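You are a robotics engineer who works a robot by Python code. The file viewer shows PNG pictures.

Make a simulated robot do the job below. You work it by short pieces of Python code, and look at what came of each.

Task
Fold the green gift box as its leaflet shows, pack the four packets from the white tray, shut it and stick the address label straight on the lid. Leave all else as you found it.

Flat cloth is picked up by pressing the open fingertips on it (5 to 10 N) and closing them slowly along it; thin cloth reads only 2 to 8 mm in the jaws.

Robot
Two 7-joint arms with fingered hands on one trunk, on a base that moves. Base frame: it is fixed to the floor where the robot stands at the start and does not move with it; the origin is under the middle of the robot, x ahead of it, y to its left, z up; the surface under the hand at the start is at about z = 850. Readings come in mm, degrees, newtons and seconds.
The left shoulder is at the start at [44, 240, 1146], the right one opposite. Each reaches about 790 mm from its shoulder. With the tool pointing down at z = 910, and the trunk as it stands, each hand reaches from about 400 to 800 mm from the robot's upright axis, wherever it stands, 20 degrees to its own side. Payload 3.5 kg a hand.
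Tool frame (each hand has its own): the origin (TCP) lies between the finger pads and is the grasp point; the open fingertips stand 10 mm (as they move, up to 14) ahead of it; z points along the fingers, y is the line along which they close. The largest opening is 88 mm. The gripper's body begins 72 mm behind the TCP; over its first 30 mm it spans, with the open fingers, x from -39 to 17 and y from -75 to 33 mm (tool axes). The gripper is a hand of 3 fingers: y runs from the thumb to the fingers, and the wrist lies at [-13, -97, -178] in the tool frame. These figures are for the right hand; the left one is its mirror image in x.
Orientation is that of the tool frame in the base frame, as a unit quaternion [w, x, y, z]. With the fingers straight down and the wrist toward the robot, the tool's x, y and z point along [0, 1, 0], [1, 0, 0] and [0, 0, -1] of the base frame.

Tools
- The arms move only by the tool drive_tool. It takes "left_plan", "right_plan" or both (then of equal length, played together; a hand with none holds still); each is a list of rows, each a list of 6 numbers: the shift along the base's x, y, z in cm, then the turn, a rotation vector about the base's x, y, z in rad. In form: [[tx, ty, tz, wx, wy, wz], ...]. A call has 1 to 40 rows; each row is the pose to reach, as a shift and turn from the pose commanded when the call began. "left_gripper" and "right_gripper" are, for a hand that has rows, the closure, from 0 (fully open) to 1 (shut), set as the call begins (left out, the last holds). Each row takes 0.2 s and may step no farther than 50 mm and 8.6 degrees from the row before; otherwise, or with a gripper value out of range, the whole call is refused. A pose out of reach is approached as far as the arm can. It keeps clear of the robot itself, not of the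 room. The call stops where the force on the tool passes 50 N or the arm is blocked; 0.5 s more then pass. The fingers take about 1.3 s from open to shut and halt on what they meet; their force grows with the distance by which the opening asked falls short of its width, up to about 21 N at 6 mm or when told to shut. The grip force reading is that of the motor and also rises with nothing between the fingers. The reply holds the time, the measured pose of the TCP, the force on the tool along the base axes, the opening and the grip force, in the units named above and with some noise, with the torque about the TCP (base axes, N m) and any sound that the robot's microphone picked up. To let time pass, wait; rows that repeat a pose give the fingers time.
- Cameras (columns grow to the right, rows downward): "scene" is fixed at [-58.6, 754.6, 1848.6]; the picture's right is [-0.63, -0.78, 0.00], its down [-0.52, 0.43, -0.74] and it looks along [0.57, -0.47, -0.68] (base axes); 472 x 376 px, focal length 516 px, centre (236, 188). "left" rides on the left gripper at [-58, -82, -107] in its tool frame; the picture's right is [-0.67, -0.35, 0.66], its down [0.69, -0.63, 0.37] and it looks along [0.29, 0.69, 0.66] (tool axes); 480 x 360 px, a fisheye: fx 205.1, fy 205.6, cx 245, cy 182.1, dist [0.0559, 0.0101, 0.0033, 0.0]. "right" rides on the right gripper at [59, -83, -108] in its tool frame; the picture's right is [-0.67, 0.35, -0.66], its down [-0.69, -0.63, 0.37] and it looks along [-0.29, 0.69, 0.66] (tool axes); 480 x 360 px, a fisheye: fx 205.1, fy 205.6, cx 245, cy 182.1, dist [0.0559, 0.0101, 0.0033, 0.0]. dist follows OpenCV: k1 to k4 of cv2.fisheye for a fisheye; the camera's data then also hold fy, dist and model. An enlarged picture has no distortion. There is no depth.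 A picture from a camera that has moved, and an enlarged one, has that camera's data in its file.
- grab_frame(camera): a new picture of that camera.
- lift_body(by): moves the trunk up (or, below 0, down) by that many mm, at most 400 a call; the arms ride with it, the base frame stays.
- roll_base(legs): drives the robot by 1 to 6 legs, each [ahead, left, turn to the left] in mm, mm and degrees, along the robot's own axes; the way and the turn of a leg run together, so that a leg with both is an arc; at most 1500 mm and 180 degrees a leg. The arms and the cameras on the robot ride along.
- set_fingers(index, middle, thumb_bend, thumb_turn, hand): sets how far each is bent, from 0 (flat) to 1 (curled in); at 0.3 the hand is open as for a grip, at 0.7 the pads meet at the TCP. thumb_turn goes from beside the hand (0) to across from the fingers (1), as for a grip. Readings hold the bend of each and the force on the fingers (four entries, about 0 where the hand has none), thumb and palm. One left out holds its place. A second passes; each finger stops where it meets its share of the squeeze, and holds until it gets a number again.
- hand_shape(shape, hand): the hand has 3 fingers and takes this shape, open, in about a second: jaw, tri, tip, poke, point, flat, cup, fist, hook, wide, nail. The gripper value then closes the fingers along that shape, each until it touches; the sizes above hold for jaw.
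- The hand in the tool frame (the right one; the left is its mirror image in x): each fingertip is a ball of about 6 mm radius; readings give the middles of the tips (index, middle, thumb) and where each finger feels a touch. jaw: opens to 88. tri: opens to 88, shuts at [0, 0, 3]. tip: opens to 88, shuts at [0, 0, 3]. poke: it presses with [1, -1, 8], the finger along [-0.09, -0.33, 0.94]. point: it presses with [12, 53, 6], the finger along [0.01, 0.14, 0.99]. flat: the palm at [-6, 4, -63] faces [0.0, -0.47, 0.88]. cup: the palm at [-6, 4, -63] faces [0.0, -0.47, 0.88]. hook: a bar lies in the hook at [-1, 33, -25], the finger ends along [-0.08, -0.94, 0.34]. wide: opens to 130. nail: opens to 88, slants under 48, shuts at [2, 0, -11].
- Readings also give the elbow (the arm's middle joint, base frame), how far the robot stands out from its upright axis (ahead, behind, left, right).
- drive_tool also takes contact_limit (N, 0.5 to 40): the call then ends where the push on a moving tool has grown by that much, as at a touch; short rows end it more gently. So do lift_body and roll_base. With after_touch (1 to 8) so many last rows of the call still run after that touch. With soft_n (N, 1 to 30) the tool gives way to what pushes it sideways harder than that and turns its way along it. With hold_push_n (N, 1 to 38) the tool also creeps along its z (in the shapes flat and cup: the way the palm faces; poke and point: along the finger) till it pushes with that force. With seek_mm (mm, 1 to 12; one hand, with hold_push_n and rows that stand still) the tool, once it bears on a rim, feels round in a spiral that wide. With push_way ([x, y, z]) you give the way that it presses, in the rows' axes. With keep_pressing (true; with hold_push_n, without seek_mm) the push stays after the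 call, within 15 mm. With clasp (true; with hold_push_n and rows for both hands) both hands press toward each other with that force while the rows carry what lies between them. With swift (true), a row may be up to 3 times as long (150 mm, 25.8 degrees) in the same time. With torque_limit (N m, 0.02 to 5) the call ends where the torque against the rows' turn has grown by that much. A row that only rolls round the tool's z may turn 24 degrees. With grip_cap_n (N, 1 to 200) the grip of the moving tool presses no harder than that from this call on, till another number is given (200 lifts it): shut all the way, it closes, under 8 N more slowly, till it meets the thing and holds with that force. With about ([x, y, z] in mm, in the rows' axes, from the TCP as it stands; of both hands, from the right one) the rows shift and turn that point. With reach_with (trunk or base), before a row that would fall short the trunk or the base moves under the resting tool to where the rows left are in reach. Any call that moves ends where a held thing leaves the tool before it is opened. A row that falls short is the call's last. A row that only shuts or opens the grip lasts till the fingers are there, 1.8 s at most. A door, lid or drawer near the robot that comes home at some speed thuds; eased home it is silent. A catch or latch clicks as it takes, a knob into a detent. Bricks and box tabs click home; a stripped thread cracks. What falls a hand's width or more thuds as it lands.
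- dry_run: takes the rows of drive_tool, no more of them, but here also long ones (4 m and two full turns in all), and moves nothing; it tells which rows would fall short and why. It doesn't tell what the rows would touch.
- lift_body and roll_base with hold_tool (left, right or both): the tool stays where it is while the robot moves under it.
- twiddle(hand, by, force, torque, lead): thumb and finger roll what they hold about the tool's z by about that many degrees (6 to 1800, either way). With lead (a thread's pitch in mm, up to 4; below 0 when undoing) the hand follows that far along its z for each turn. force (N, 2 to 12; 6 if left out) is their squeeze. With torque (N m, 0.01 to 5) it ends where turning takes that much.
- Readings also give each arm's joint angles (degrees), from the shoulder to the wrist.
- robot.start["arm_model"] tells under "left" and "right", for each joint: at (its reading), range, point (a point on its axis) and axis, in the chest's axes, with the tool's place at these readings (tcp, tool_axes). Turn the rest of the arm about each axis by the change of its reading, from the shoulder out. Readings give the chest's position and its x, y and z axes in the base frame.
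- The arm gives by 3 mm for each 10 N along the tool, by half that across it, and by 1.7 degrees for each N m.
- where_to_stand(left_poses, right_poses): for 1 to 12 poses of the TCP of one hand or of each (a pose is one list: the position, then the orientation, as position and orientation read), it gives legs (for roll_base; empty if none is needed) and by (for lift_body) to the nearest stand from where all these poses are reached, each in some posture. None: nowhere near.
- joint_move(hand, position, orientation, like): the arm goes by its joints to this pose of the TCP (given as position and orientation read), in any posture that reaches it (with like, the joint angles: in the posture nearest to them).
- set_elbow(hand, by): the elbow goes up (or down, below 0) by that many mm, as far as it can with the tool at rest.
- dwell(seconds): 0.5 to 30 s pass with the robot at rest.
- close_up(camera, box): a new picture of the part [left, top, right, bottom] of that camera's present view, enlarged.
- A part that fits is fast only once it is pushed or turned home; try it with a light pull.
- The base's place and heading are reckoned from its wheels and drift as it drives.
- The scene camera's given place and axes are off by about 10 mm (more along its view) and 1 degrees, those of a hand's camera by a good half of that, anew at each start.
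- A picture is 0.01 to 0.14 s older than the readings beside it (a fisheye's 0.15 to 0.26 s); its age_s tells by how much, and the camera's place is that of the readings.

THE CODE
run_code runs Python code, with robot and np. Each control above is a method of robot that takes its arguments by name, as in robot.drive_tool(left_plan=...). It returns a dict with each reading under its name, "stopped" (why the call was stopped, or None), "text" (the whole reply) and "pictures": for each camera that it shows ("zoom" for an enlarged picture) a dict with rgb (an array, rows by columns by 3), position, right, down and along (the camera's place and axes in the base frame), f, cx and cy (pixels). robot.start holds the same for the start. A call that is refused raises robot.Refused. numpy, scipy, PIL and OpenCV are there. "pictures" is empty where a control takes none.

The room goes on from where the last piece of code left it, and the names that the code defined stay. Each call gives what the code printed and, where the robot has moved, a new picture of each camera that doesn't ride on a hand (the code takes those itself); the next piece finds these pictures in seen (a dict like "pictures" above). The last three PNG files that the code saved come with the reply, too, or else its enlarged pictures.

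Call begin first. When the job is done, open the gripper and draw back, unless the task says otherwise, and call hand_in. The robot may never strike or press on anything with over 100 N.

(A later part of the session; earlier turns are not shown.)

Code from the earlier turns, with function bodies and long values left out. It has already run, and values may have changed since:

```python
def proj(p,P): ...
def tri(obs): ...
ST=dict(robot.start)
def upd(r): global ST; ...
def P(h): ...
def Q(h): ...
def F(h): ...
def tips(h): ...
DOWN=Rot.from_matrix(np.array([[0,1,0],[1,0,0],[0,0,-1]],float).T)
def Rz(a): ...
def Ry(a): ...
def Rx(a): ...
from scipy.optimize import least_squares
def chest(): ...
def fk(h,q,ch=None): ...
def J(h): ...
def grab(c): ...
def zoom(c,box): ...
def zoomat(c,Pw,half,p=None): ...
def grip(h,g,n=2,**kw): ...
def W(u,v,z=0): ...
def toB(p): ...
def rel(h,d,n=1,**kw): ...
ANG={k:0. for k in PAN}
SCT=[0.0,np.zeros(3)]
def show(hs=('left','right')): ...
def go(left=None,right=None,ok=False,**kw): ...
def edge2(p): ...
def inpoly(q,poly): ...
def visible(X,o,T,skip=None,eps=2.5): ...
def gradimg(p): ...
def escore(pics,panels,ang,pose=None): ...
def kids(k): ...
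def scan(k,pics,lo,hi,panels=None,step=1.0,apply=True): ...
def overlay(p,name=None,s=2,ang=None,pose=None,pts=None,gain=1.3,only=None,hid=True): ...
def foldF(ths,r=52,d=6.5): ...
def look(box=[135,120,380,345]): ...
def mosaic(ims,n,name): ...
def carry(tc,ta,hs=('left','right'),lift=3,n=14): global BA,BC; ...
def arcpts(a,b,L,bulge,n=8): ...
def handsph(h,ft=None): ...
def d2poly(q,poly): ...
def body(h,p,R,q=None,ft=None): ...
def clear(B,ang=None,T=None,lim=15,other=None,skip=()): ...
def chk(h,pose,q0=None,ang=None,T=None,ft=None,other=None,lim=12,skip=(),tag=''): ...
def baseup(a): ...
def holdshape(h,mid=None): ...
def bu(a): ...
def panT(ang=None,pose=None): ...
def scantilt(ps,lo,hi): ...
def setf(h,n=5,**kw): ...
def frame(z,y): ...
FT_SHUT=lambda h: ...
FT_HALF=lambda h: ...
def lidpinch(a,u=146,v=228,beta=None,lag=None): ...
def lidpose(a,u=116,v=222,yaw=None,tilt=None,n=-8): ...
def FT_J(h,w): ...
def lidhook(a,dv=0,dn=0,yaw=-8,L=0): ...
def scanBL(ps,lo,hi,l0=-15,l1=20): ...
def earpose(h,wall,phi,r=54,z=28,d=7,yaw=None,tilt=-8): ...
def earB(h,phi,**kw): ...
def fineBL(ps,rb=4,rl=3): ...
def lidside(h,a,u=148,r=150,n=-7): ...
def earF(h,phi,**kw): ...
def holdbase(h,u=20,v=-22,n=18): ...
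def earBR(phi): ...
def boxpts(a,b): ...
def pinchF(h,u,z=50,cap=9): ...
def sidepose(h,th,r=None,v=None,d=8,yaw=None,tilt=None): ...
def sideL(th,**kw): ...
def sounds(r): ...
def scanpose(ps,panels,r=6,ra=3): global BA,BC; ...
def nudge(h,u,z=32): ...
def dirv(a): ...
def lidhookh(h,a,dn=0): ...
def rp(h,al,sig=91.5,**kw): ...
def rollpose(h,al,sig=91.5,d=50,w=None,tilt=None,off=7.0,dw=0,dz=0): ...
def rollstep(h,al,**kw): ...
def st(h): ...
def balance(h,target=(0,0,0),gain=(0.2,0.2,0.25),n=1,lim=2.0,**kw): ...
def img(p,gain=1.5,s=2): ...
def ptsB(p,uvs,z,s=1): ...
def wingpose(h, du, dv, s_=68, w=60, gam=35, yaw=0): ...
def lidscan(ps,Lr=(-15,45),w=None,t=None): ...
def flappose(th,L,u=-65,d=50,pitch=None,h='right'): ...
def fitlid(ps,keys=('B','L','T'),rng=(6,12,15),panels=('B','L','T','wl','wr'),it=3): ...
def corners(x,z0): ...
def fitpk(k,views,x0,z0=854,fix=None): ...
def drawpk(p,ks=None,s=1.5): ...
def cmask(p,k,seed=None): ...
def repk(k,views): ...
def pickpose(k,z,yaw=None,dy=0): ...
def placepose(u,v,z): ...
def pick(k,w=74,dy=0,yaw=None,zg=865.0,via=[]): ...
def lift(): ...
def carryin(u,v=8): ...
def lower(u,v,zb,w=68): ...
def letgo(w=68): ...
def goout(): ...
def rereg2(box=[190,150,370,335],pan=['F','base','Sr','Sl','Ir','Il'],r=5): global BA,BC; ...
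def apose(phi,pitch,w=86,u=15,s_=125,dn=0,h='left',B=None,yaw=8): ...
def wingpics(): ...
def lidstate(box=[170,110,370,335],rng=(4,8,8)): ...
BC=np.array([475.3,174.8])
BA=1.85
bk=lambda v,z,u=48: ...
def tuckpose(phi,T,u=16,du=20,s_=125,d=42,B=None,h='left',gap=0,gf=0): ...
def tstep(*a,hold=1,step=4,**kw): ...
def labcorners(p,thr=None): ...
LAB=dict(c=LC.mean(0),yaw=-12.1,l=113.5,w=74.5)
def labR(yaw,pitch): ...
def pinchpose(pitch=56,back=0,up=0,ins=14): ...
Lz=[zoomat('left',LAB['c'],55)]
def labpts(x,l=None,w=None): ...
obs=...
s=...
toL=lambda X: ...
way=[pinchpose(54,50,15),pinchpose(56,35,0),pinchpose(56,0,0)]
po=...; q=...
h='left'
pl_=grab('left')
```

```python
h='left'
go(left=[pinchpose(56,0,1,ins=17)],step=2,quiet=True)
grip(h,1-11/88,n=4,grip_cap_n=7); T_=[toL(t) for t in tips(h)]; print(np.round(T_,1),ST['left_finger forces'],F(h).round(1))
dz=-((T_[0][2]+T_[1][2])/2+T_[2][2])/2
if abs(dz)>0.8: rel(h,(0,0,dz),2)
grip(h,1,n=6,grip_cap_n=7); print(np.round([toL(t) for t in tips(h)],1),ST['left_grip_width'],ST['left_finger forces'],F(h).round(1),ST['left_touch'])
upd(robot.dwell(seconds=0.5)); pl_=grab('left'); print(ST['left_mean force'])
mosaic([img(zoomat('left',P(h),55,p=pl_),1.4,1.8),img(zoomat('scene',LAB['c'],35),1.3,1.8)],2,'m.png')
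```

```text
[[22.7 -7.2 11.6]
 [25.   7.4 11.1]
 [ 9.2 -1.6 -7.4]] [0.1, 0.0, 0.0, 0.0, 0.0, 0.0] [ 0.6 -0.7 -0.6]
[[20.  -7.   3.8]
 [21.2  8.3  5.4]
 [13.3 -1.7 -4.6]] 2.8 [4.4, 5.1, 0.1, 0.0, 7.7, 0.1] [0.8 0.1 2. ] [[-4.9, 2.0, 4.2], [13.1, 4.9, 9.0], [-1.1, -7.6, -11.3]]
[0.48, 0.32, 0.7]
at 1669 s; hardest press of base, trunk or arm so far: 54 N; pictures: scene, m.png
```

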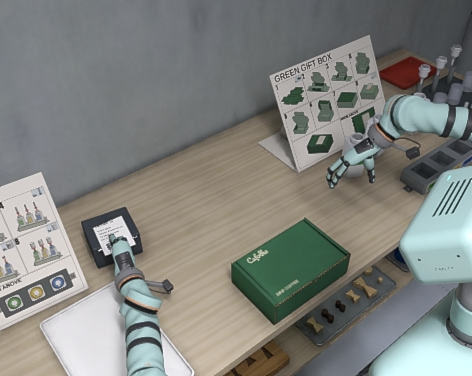

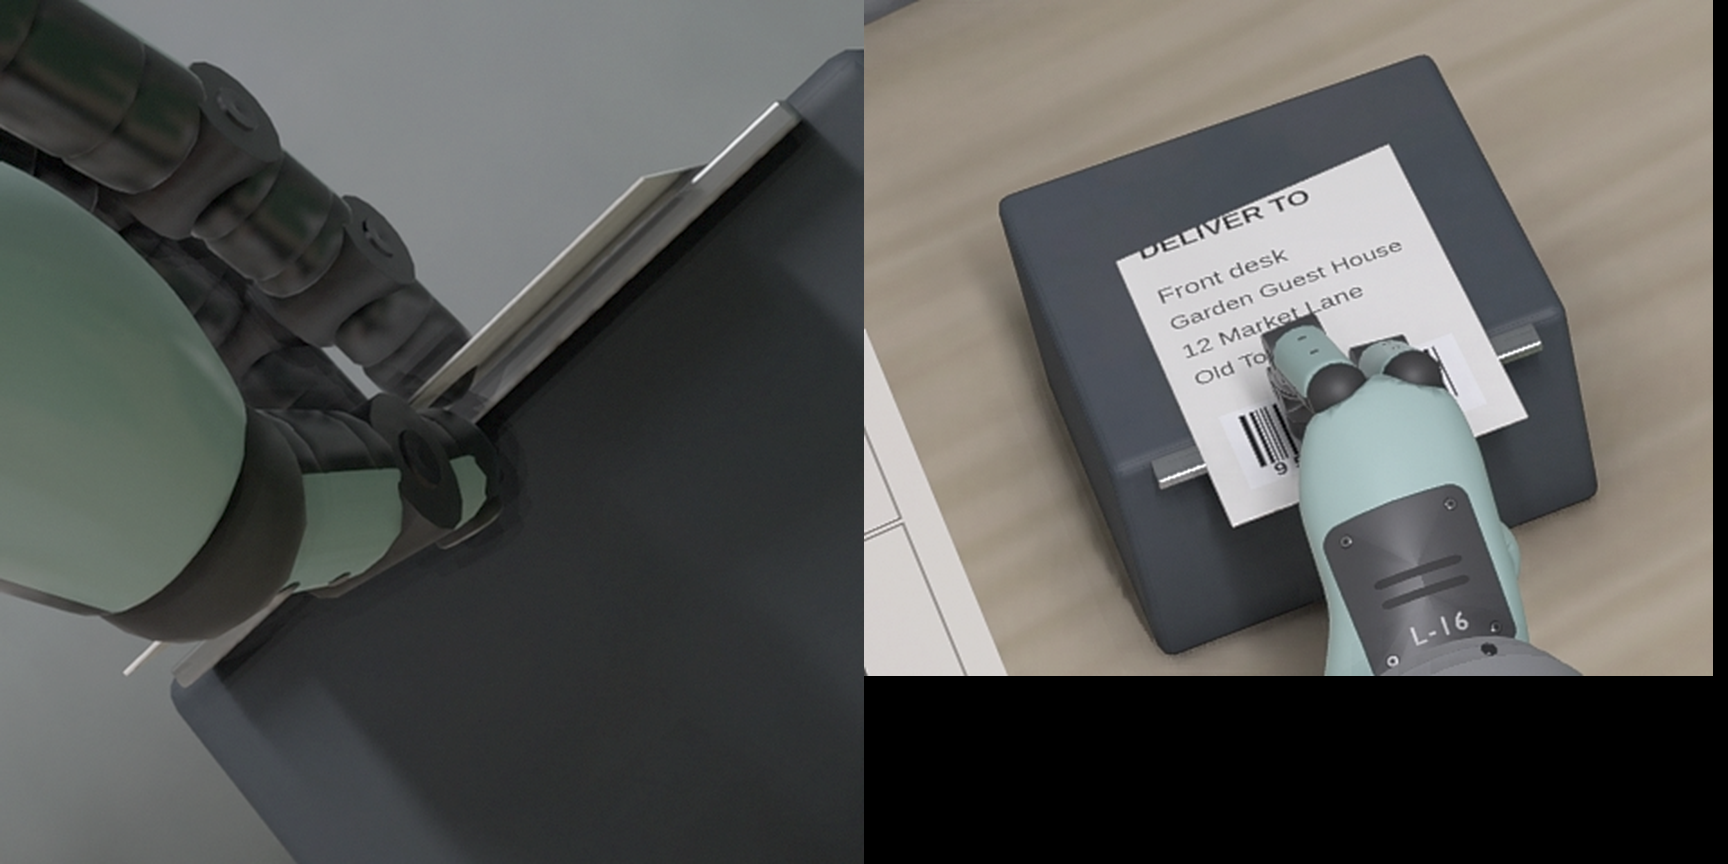

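```python
h='left'
p0_,R0_=P(h),Q(h)
ims=[]
for up,pi_ in [(4,57),(9,58),(16,60),(25,62)]:
    r=go(left=[pinchpose(pi_,0,up,ins=17)],step=2,astep=1,quiet=True); upd(robot.dwell(seconds=0.5))
    print(up,ST['left_mean force'],ST['left_grip_width'],ST['left_finger forces'],ST['left_touch'])
    if np.linalg.norm(ST['left_mean force'])>5: break
pl_=grab('left')
mosaic([img(zoomat('left',P(h),70,p=pl_),1.4,1.8),img(zoomat('scene',LAB['c'],35),1.3,1.8),img(zoomat('right',LAB['c'],25),1.3,1.8)],2,'m.png')
```

```text
4 [0.47, -0.06, 1.07] 2.3 [3.8, 3.1, 0.0, 0.0, 5.7, 0.1] [[-5.2, 1.3, 4.4], [9.4, 4.1, 8.5], [-0.6, -6.7, -10.9]]
9 [0.02, -0.12, 1.02] 2.1 [3.4, 2.2, 0.1, 0.0, 4.8, 0.0] [[-5.1, 2.2, 5.3], [9.1, 1.9, 6.5], [0.2, -5.9, -9.7]]
16 [0.15, 0.08, 0.35] 0.7 [2.6, 1.8, 0.0, 0.0, 4.2, 0.0] [[-5.3, 0.9, 3.4], [8.4, -0.1, 4.0], [-0.8, -1.6, -0.6]]
25 [-0.44, -0.25, 0.34] 0.2 [2.8, 1.7, 0.1, 0.1, 4.2, 0.0] [[-4.5, -0.3, 4.3], [8.8, 0.3, 4.0], [-1.5, -0.5, 0.5]]
at 1675 s; hardest press of base, trunk or arm so far: 54 N; pictures: scene, m.png
```

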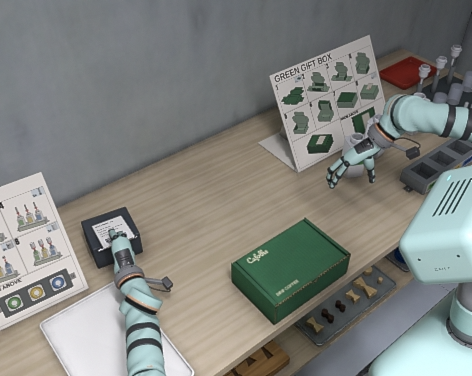

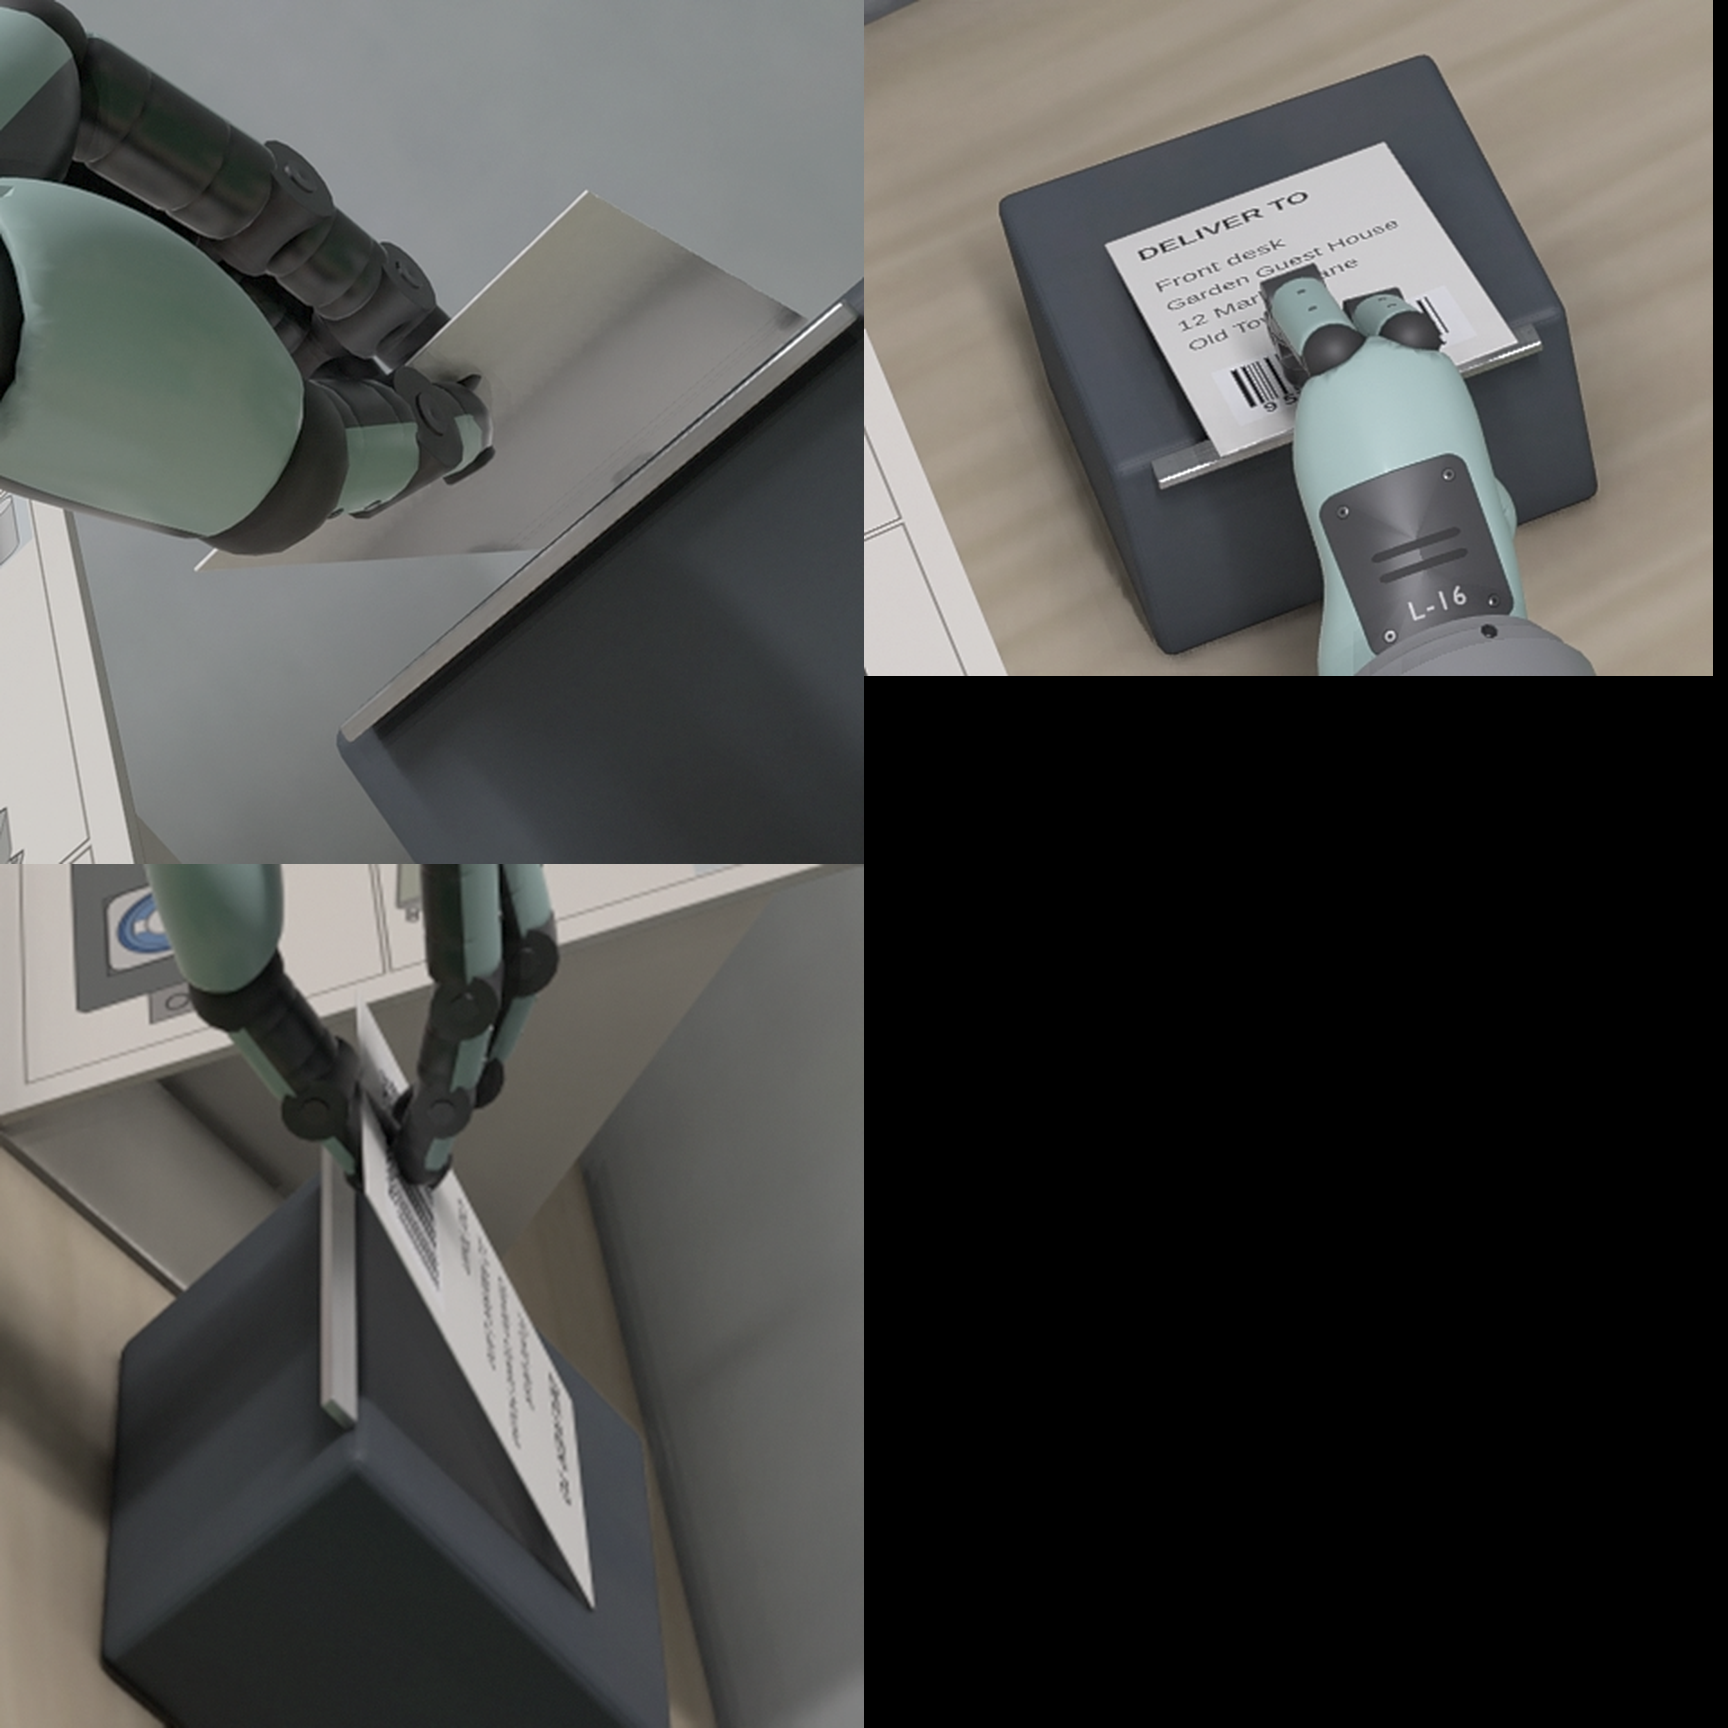

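```python
h='left'
grip(h,1,n=3,grip_cap_n=10); print(ST['left_finger forces'])
for up,pi_,bk_ in [(35,63,0),(48,64,0),(62,64,3),(80,64,8)]:
    r=go(left=[pinchpose(pi_,bk_,up,ins=17)],step=3,astep=1,quiet=True); upd(robot.dwell(seconds=0.5))
    print(up,ST['left_mean force'],ST['left_grip_width'],ST['left_finger forces'],ST['left_touch'])
    if np.linalg.norm(ST['left_mean force'])>5: break
pl_=grab('left'); show(h)
zl=zoomat('left',P(h)+Q(h).apply([0,0,30]),70,p=pl_); zs=zoomat('scene',P(h)+Q(h).apply([0,0,40]),35); zr=zoomat('right',P(h)+Q(h).apply([0,0,40]),30)
mosaic([img(zl,1.4,1.8),img(zs,1.3,1.8),img(zr,1.3,1.8)],2,'m.png')
```

```text
[4.8, 2.6, 0.0, 0.1, 7.2, 0.0]
35 [-0.06, 0.48, 0.38] 0.2 [4.6, 2.6, 0.0, 0.1, 7.1, 0.0] [[-3.1, 0.3, 3.1], [8.2, 0.4, 2.2], [0.7, -1.6, 2.6]]
48 [0.12, -0.12, 0.63] 0.2 [4.8, 2.3, 0.1, 0.1, 7.2, 0.0] [[-4.2, 0.6, 2.9], [8.5, 0.5, 2.0], [-0.1, 0.5, 2.2]]
62 [0.33, 0.02, 0.0] 1.4 [4.6, 2.7, 0.0, 0.0, 7.4, 0.0] [[-3.0, 0.0, 2.5], [8.6, -0.6, 1.5], [0.0, -0.1, 2.3]]
80 [-0.12, -0.29, -0.01] 0.1 [4.7, 2.9, 0.0, 0.1, 7.6, 0.1] [[-4.6, -1.0, 2.3], [8.6, -0.2, 1.8], [0.9, 0.3, 1.9]]
left p [ 750.   465.  1006.2] tip [298.4 281.9 155. ] F [ 0.3 -0.4  0.2] w 0.1 ff [4.7, 2.9, 0.0, 0.1, 7.6, 0.1] j [57, 46, -48, 72, -55, -28, 134] elb [294, 642, 1031]
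at 1683 s; hardest press of base, trunk or arm so far: 54 N; pictures: scene, m.png
```

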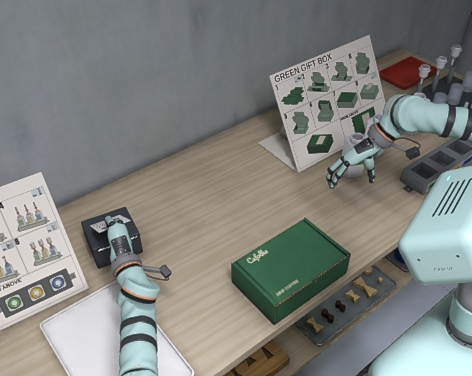

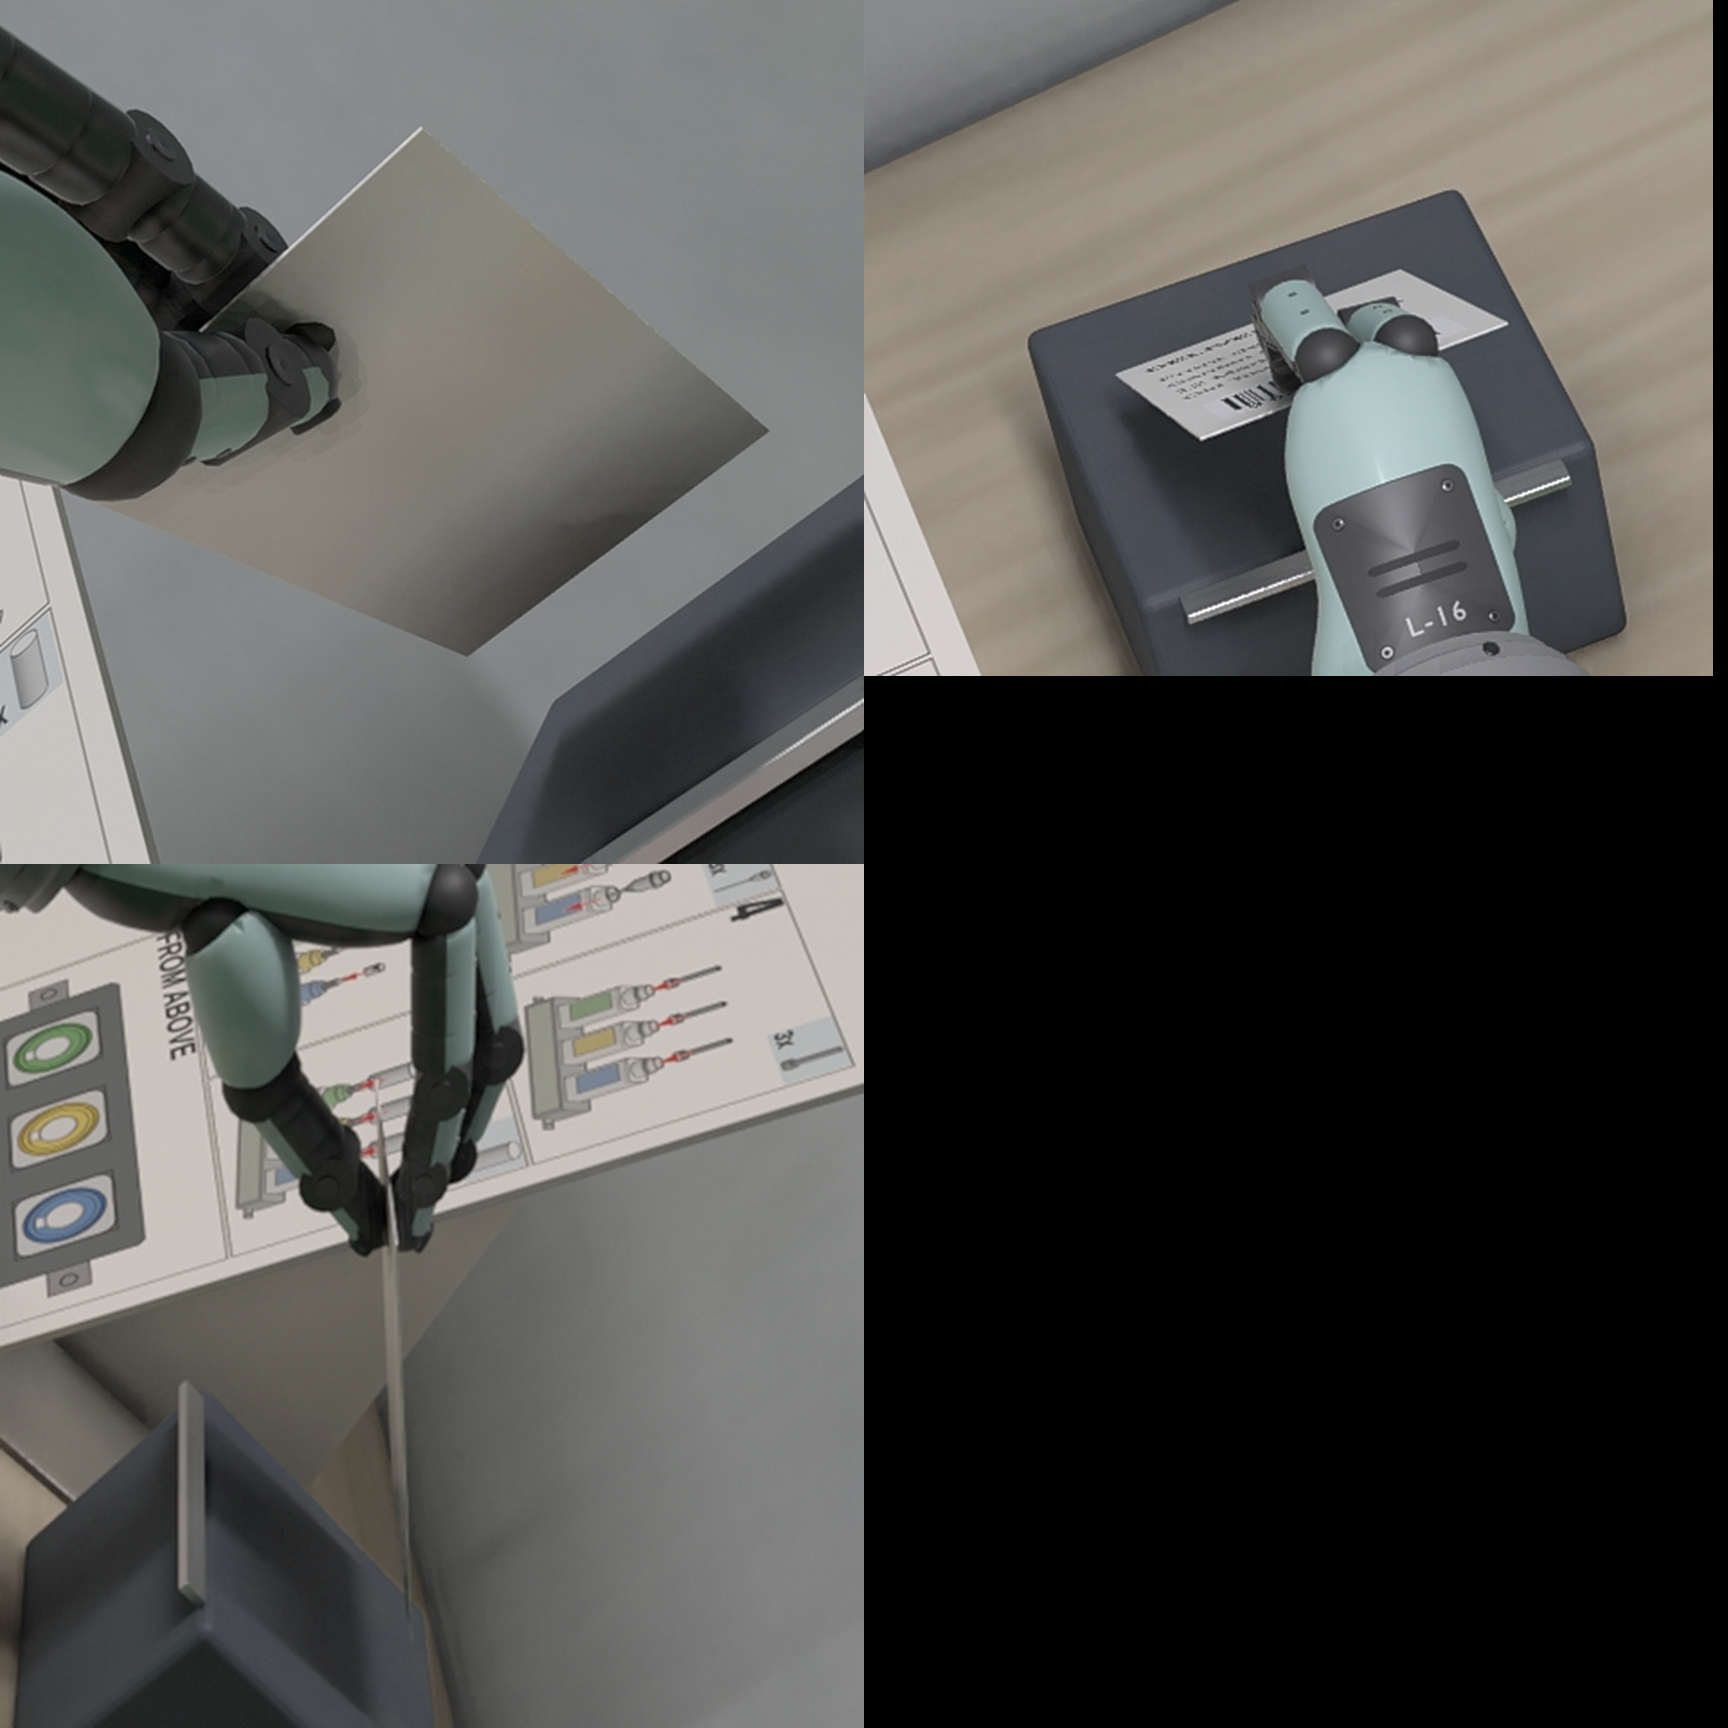

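```python
h='left'
obs=[(zl,[0,1,3],np.array([(770,431),(421,128),(468,657)])/1.8-0.25)]
x0=np.r_[P(h)+Q(h).apply([0,0,43]),-12,28,0]
s=least_squares(lambda x:np.concatenate([(proj(p,labpts(x)[i])-uv).ravel() for p,i,uv in obs]),x0); print(s.x.round(1),s.fun.round(1))
def inhand(x): return Q(h).inv().apply(x[:3]-P(h)),Q(h).inv()*(Rz(x[3])*Ry(x[4])*Rx(x[5]))
lp,lR=inhand(s.x); print(lp.round(1),lR.as_matrix().round(3), Q(h).inv().apply(labpts(s.x)-P(h)).round(1))
print('scene check',(proj(zs,labpts(s.x))*1.8).round(), [(1400-864,270),(1508-864,323),(1201-864,440),(1116-864,374)])
q=J(h); way=[(np.array([640,450,1050.]),labR(-12,60)),(np.array([590,400,1060.]),labR(-8,55))]
for po in way: q,B=chk(h,po,q,lim=40)
go(left=way,step=15,astep=3)
r=upd(robot.roll_base(legs=[[-70,-85,0]])); sounds(r); print(ST['robot x, y, heading']); show(['left','right'])
```

```text
[782.9 461.  981.7  -7.9  33.3   1.7] [-0. -0.  0. -0.  0.  0.]
[ 2.7 -7.5 40.5] [[ 0.05  1.    0.  ]
 [-0.13  0.    0.99]
 [ 0.99 -0.05  0.12]] [[-31.5 -14.7  98.7]
 [-37.6  -0.4 -13.7]
 [ 36.8  -0.2 -17.8]
 [ 42.9 -14.5  94.7]]
scene check [[516. 293.]
 [630. 351.]
 [325. 467.]
 [234. 398.]] [(536, 270), (644, 323), (337, 440), (252, 374)]
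 left [51, 63, -49, 108, -16, -47, 111] e0 elb [245, 711, 1066] 
 left [54, 60, -50, 122, 4, -71, 104] e0 elb [261, 696, 1063] 
left p [ 588.7  399.5 1058.9] tip [229.5 121.1 206.2] F [0.2 0.1 0.8] w 0.1 ff [5.5, 2.5, 0.1, 0.0, 8.1, 0.0] j [56, 60, -52, 123, 4, -72, 106] elb [262, 698, 1066]
[-74.3, 161.8, -0.5]
left p [ 520.6  314.6 1059.7] tip [143.6  54.3 207. ] F [ 0.4 -0.3 -0.3] w 0.1 ff [5.6, 2.6, 0.0, 0.1, 8.0, 0.0] j [56, 60, -52, 122, 4, -72, 106] elb [191, 611, 1068]
right p [ 400.6 -109.5 1054.4] tip [-232.3  -42.3  198.5] F [0.1 0.4 0.1] w 79.4 ff [0.1, 0.0, 0.0, 0.0, 0.1, 0.0] j [71, 90, -51, 109, 135, -71, -4] elb [115, -350, 1205]
at 1688 s; hardest press of base, trunk or arm so far: 54 N; pictures: scene
```

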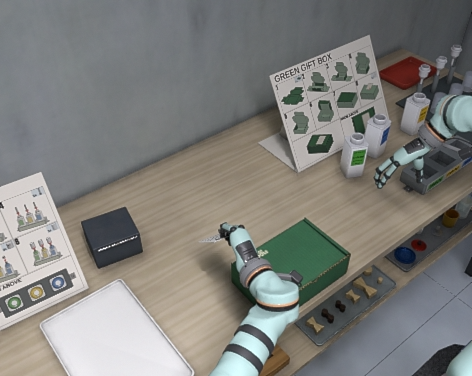

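```python
print(LAB, lp, lR)
st('left'); st('right')
```

```text
{'c': array([798.36, 453.97, 925.52]), 'yaw': np.float64(-11.719960915182662), 'l': 113.5, 'w': 74.5} [ 2.67 -7.46 40.46] Rotation.from_matrix(array([[ 0.05,  1.  ,  0.  ],
                            [-0.13,  0.  ,  0.99],
                            [ 0.99, -0.05,  0.13]]))
0.1 [158.3  57.4 208.6] [149.   50.  202.6] [ 0.4 -0.3 -0.3] [5.6, 2.6, 0.0, 0.1, 8.0, 0.0] 10.1
79.4 [-238.7  -30.4  198. ] [-318.2  -86.7  198.6] [0.1 0.4 0.1] [0.1, 0.0, 0.0, 0.0, 0.1, 0.0] 0.1
at 1688 s; hardest press of base, trunk or arm so far: 54 N; pictures: none, as the robot has not moved
```

```python
print(ANG,BC,BA)
ps=look([135,100,380,345])
h='left'
Lc=P('left')+Q('left').apply(lp); LR=Q('left')*lR
pts=LR.apply([[56.75,-37.25,0],[-56.75,-37.25,0],[-56.75,37.25,0],[56.75,37.25,0]])+Lc
ims=[overlay(p,s=2 if i else 1.5,pts=pts) for i,p in enumerate(ps)]
print([i.size for i in ims])
ims[0].save('a.png'); ims[1].save('b.png'); ims[2].save('c.png')
```

```text
{'base': 0.0, 'F': 90.5, 'B': 90, 'L': 90, 'T': 90, 'eFl': 90, 'eBl': 90, 'wl': 89, 'Sl': 90, 'Rl': 90, 'Il': 90, 'eFr': 90, 'eBr': 90, 'wr': 89, 'Sr': 90, 'Rr': 90, 'Ir': 90, 'tilt': 0} [467.11 165.24] -0.8687499999999999
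[(708, 564), (960, 720), (960, 720)]
at 1689 s; hardest press of base, trunk or arm so far: 54 N; pictures: scene, a.png, b.png, c.png
```

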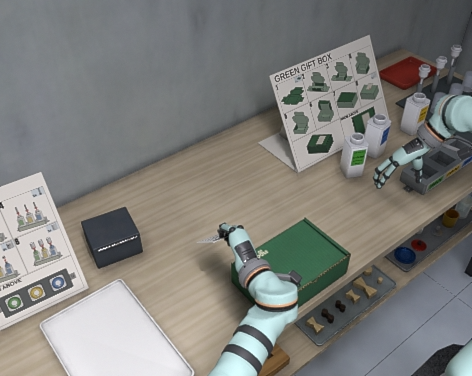

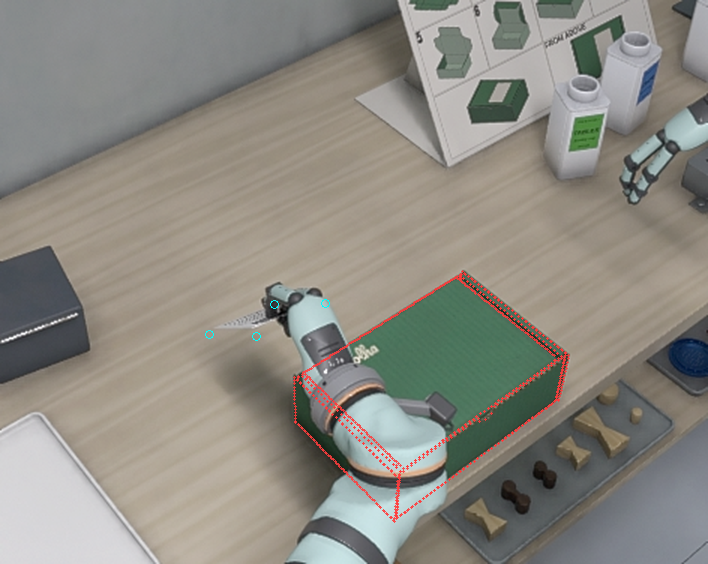

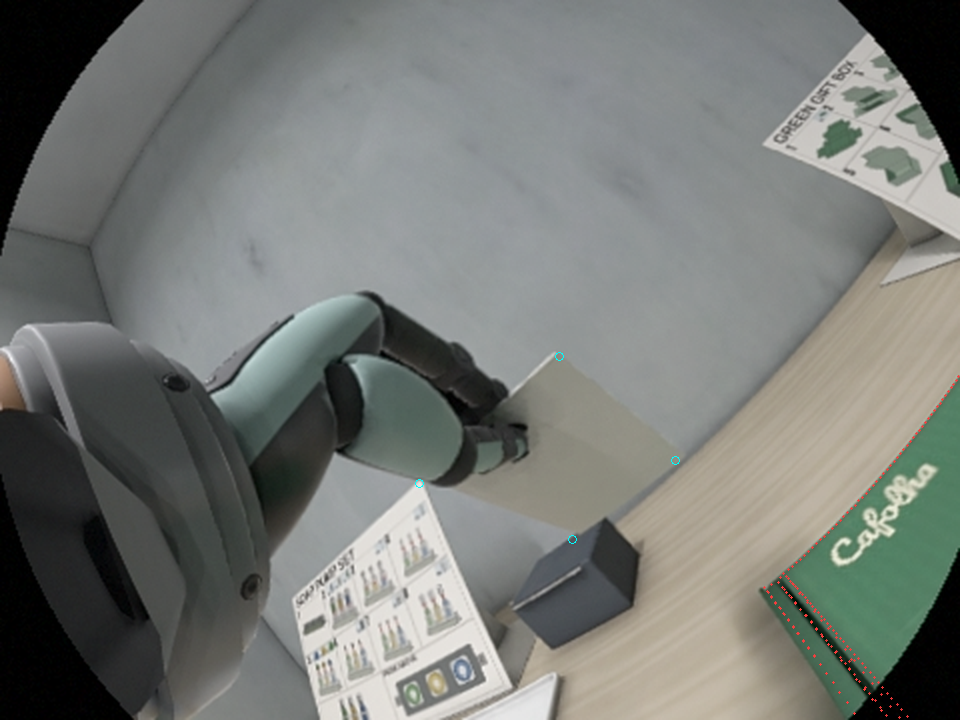

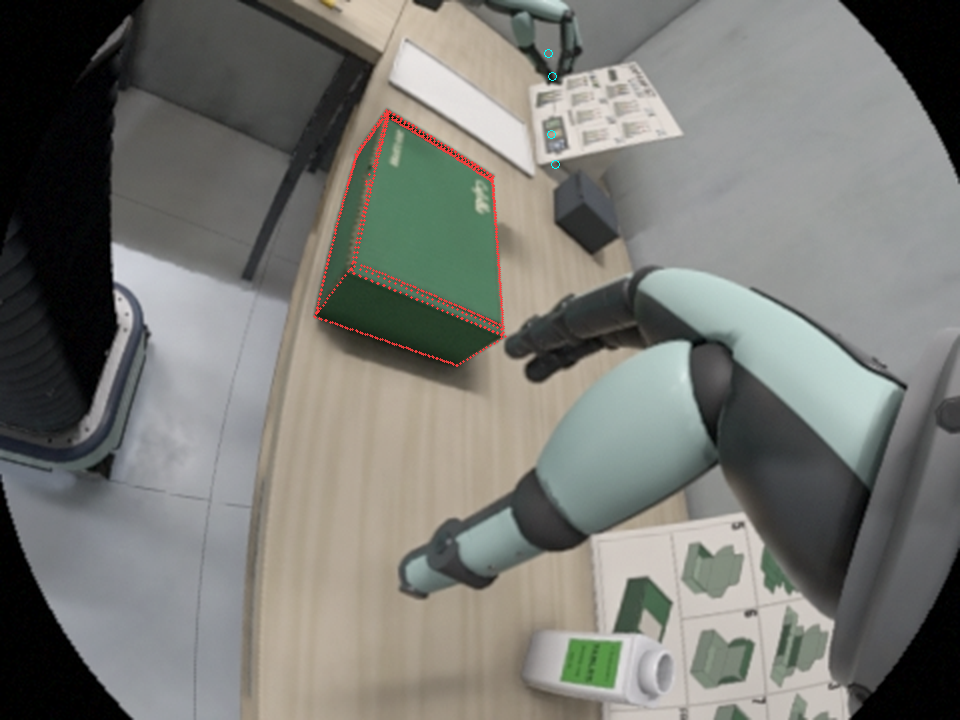

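```python
def handfor(edge_mid,yaw,slope,roll=0):
    # label far-edge midpoint at edge_mid; label slopes down toward far edge by slope deg
    RL=Rz(yaw)*Ry(slope)*Rx(roll); c=np.array(edge_mid)-RL.apply([LAB['l']/2,0,0])
    Rh=RL*lR.inv(); return (c-Rh.apply(lp),Rh)
for z,sl in[(130,25),(90,22),(73,20),(73,15),(73,12)]:
    po=handfor(W(-19,55,z),BA,sl)
    print(z,sl,toB(po[0]).round(1),po[1].apply([0,0,1]).round(2))
    q,B=chk('left',po,ft=FT_J('left',0),lim=25)
print(J('left').round(),J('right').round(),chest() if callable(chest) else chest)
```

```text
130 25 [-19.5 -32.8 173.5] [ 0.95 -0.07 -0.3 ]
 left [52, 24, -67, 114, -28, -100, 113] e0 elb [214, 456, 952] 
90 22 [-19.5 -34.9 128.8] [ 0.96 -0.07 -0.25]
 left [47, 23, -70, 107, -39, -97, 119] e0 elb [194, 456, 931] 
73 20 [-19.5 -36.2 108.7] [ 0.97 -0.07 -0.22]
 left [45, 22, -71, 103, -45, -96, 123] e0 elb [183, 453, 921] thumb/F:8 thumb/L:9 thumb/T:9 thumbtip/L:24
73 15 [-19.5 -39.  100.6] [ 0.99 -0.07 -0.14]
 left [43, 20, -71, 98, -53, -95, 127] e0 elb [174, 449, 913] thumb/F:-3 thumb/L:-1 thumb/T:-1 thumbtip/L:16
73 12 [-19.5 -40.3  95.6] [ 0.99 -0.07 -0.08]
 left [42, 19, -71, 95, -58, -95, 131] e0 elb [170, 446, 910] thumb/L:-7 thumb/F:-6 thumb/T:-4 thumbtip/L:11 indextip/L:23 middletip/L:23
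[ 56.  60. -52. 123.   4. -72. 106.] [ 71.  90. -51. 109. 135. -71.  -4.] (array([ -59. ,  159.2, 1150.4]), array([[ 0.99,  0.  ,  0.14],
       [-0.  ,  1.  , -0.  ],
       [-0.14,  0.  ,  0.99]]))
at 1689 s; hardest press of base, trunk or arm so far: 54 N; pictures: none, as the robot has not moved
```

```python
po=handfor(W(-19,55,125),BA,24)
mid=(np.r_[(P('left')[:2]+po[0][:2])/2,1055],po[1])
q,B=chk('left',mid,ft=FT_J('left',0),lim=40)
q,B=chk('left',po,q0=q,ft=FT_J('left',0),lim=40)
Rr=Rz(BA+85)*DOWN
pr=(W(-150,60,190),Rr)
chk('right',pr,ft=FT_J('right',79),other=B,lim=40)
go(left=[mid,po],right=[pr],dry=True,step=20,astep=4)
```

```text
left [51, 39, -59, 120, -25, -89, 113] e0 elb [208, 533, 985] 
 left [50, 23, -66, 113, -32, -98, 112] e0 elb [206, 455, 943] 
 right [87, 48, -55, 63, 140, -95, -24] e0 elb [274, -205, 1163] 
every row is in reach
left fingertips at the last pose, as now bent (base frame): [[436.0, 140.0, 1021.0], [437.0, 155.0, 1023.0], [433.0, 145.0, 1015.0]]
right fingertips at the last pose, as now bent (base frame): [[525.0, 63.0, 1041.0], [539.0, 62.0, 1040.0], [520.0, -34.0, 1041.0]]
at 1689 s; hardest press of base, trunk or arm so far: 54 N; pictures: scene
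```

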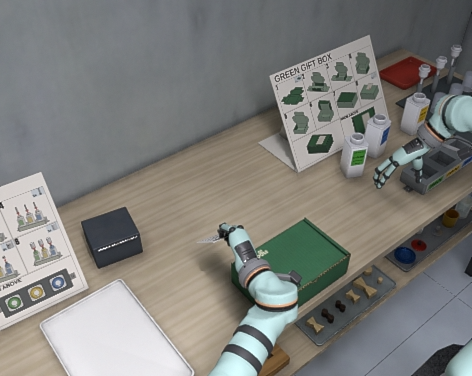

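```python
print(ST.get('left_elbow') if isinstance(ST,dict) else None, fk('left',J('left'))[2][3].round())
r=go(left=[mid],step=15,astep=3)
print(J('left').round(),fk('left',J('left'))[2][3].round())
r=go(left=[po],right=[pr],step=15,astep=3)
print(J('left').round(),fk('left',J('left'))[2][3].round(),J('right').round())
st('left')
ps=look([215,170,365,320])
def labW(): 
    Lc=P('left')+Q('left').apply(lp); LR=Q('left')*lR
    return LR.apply([[56.75,-37.25,0],[-56.75,-37.25,0],[-56.75,37.25,0],[56.75,37.25,0]])+Lc
pts=labW()
ims=[overlay(p,s=2 if i else 1.8,pts=pts) for i,p in enumerate(ps)]
ims[0].save('a.png'); ims[1].save('b.png'); ims[2].save('c.png')
```

```text
[190.8, 611.3, 1067.0] [ 191.  611. 1068.]
left p [ 474.9  230.2 1055.4] tip [ 58.8   9.9 204. ] F [-0.2 -1.3  0.1] w 0.1 ff [4.9, 2.2, 0.1, 0.0, 7.3, 0.1] j [51, 39, -59, 120, -26, -90, 113] elb [207, 534, 982]
[ 51.  39. -59. 120. -26. -90. 113.] [208. 530. 983.]
left p [ 433.   146.9 1019.5] tip [-24.3 -30.7 168.9] F [-0.9 -0.5 -0.3] w 0.1 ff [4.7, 2.1, 0.1, 0.1, 6.8, 0.0] j [49, 22, -66, 113, -33, -97, 111] elb [201, 454, 939]
right p [ 524.2   14.6 1043. ] tip [-101.9   58.8  186.8] F [-0.2 -0.7  0.4] w 79.4 ff [0.1, 0.0, 0.0, 0.0, 0.1, 0.0] j [87, 49, -55, 64, 140, -95, -23] elb [273, -204, 1166]
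[ 49.  22. -66. 113. -33. -97. 111.] [203. 454. 939.] [ 87.  49. -55.  64. 140. -95. -23.]
0.1 [-10.3 -30.8 168.9] [-19.4 -32.5 161.4] [-0.9 -0.5 -0.3] [4.7, 2.1, 0.1, 0.1, 6.8, 0.0] 9.8
at 1694 s; hardest press of base, trunk or arm so far: 54 N; pictures: scene, a.png, b.png, c.png
```

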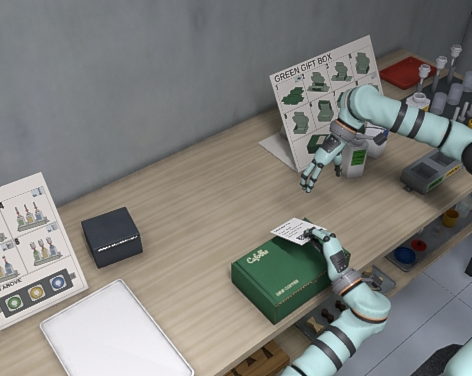

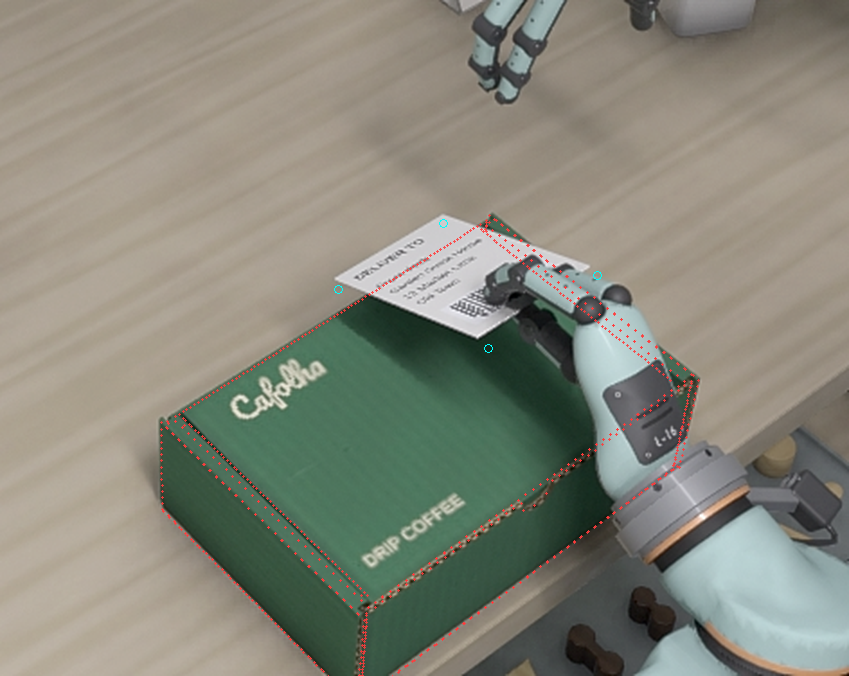

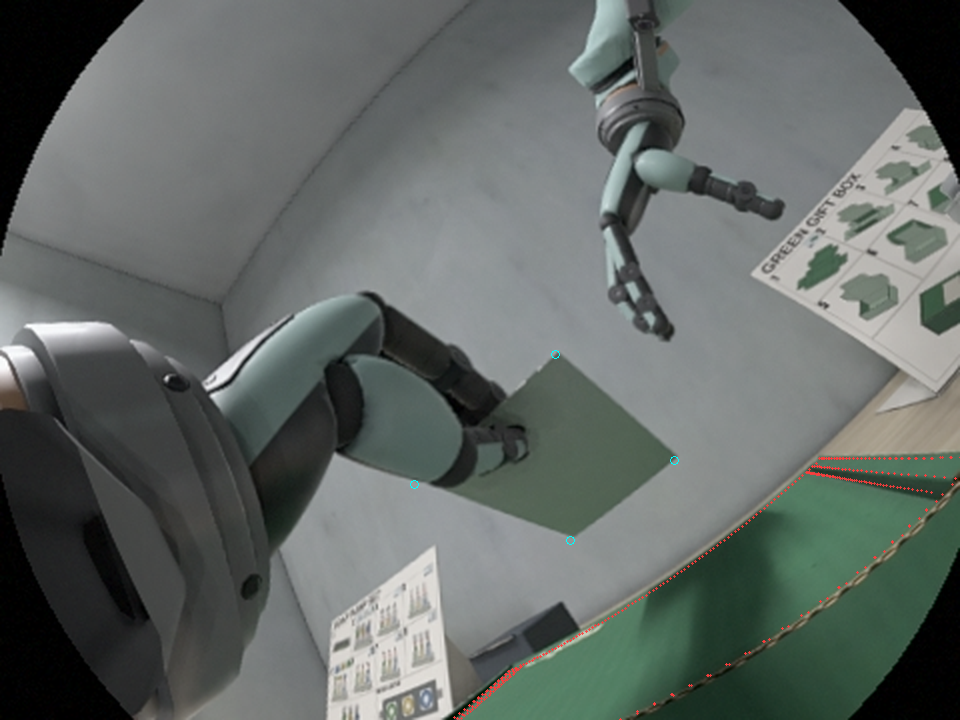

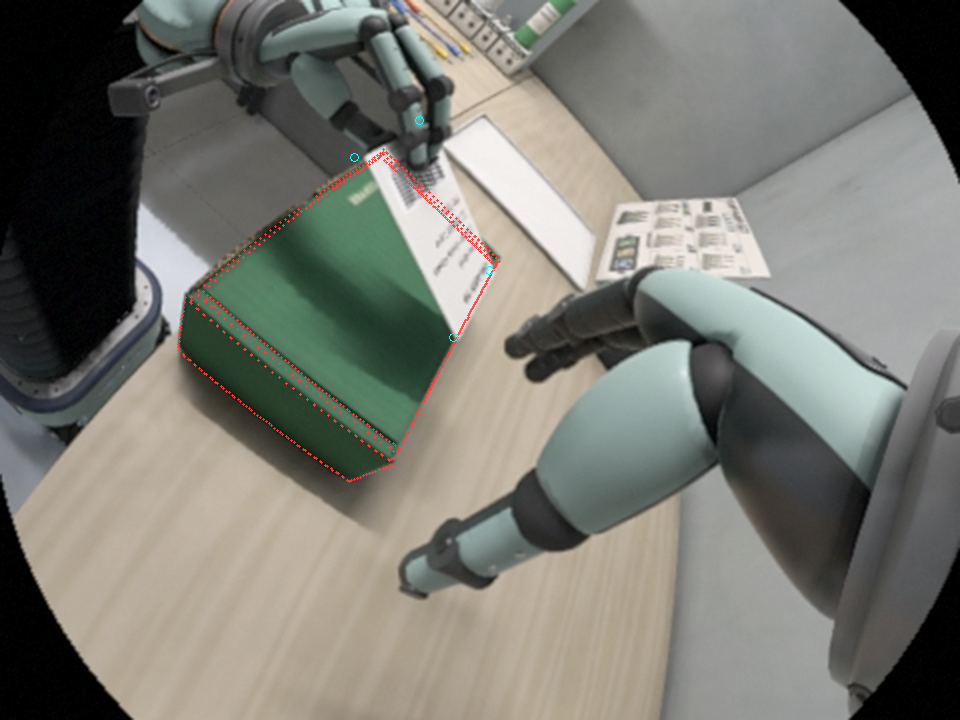

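```python
print(SCT)
ps=rereg2(box=[215,170,365,320],pan=['F','base','Sr','Sl','Rl','Rr','B'],r=5)
print(BC,BA,SCT)
zs=zoom('scene',[262,205,328,258]); zr=zoom('right',[165,55,275,180]); zl=zoom('left',[205,160,355,280])
pts=labW()
for n,p in zip('abc',[zs,zr,zl]):
    im=overlay(p,s=2,pts=pts); print(im.size); im.save(n+'.png')
```

```text
[np.float64(-0.2600877968911818), array([0.06, 0.59, 0.  ])]
pose [468.05 165.86  -0.99]
pose [468.8  165.11  -1.62]
[468.05 165.86] -0.9937499999999999 [np.float64(0.3649122031088182), array([ 1.14, -3.76,  0.  ])]
(944, 752)
(960, 960)
(960, 960)
at 1695 s; hardest press of base, trunk or arm so far: 54 N; pictures: scene, a.png, b.png, c.png
```

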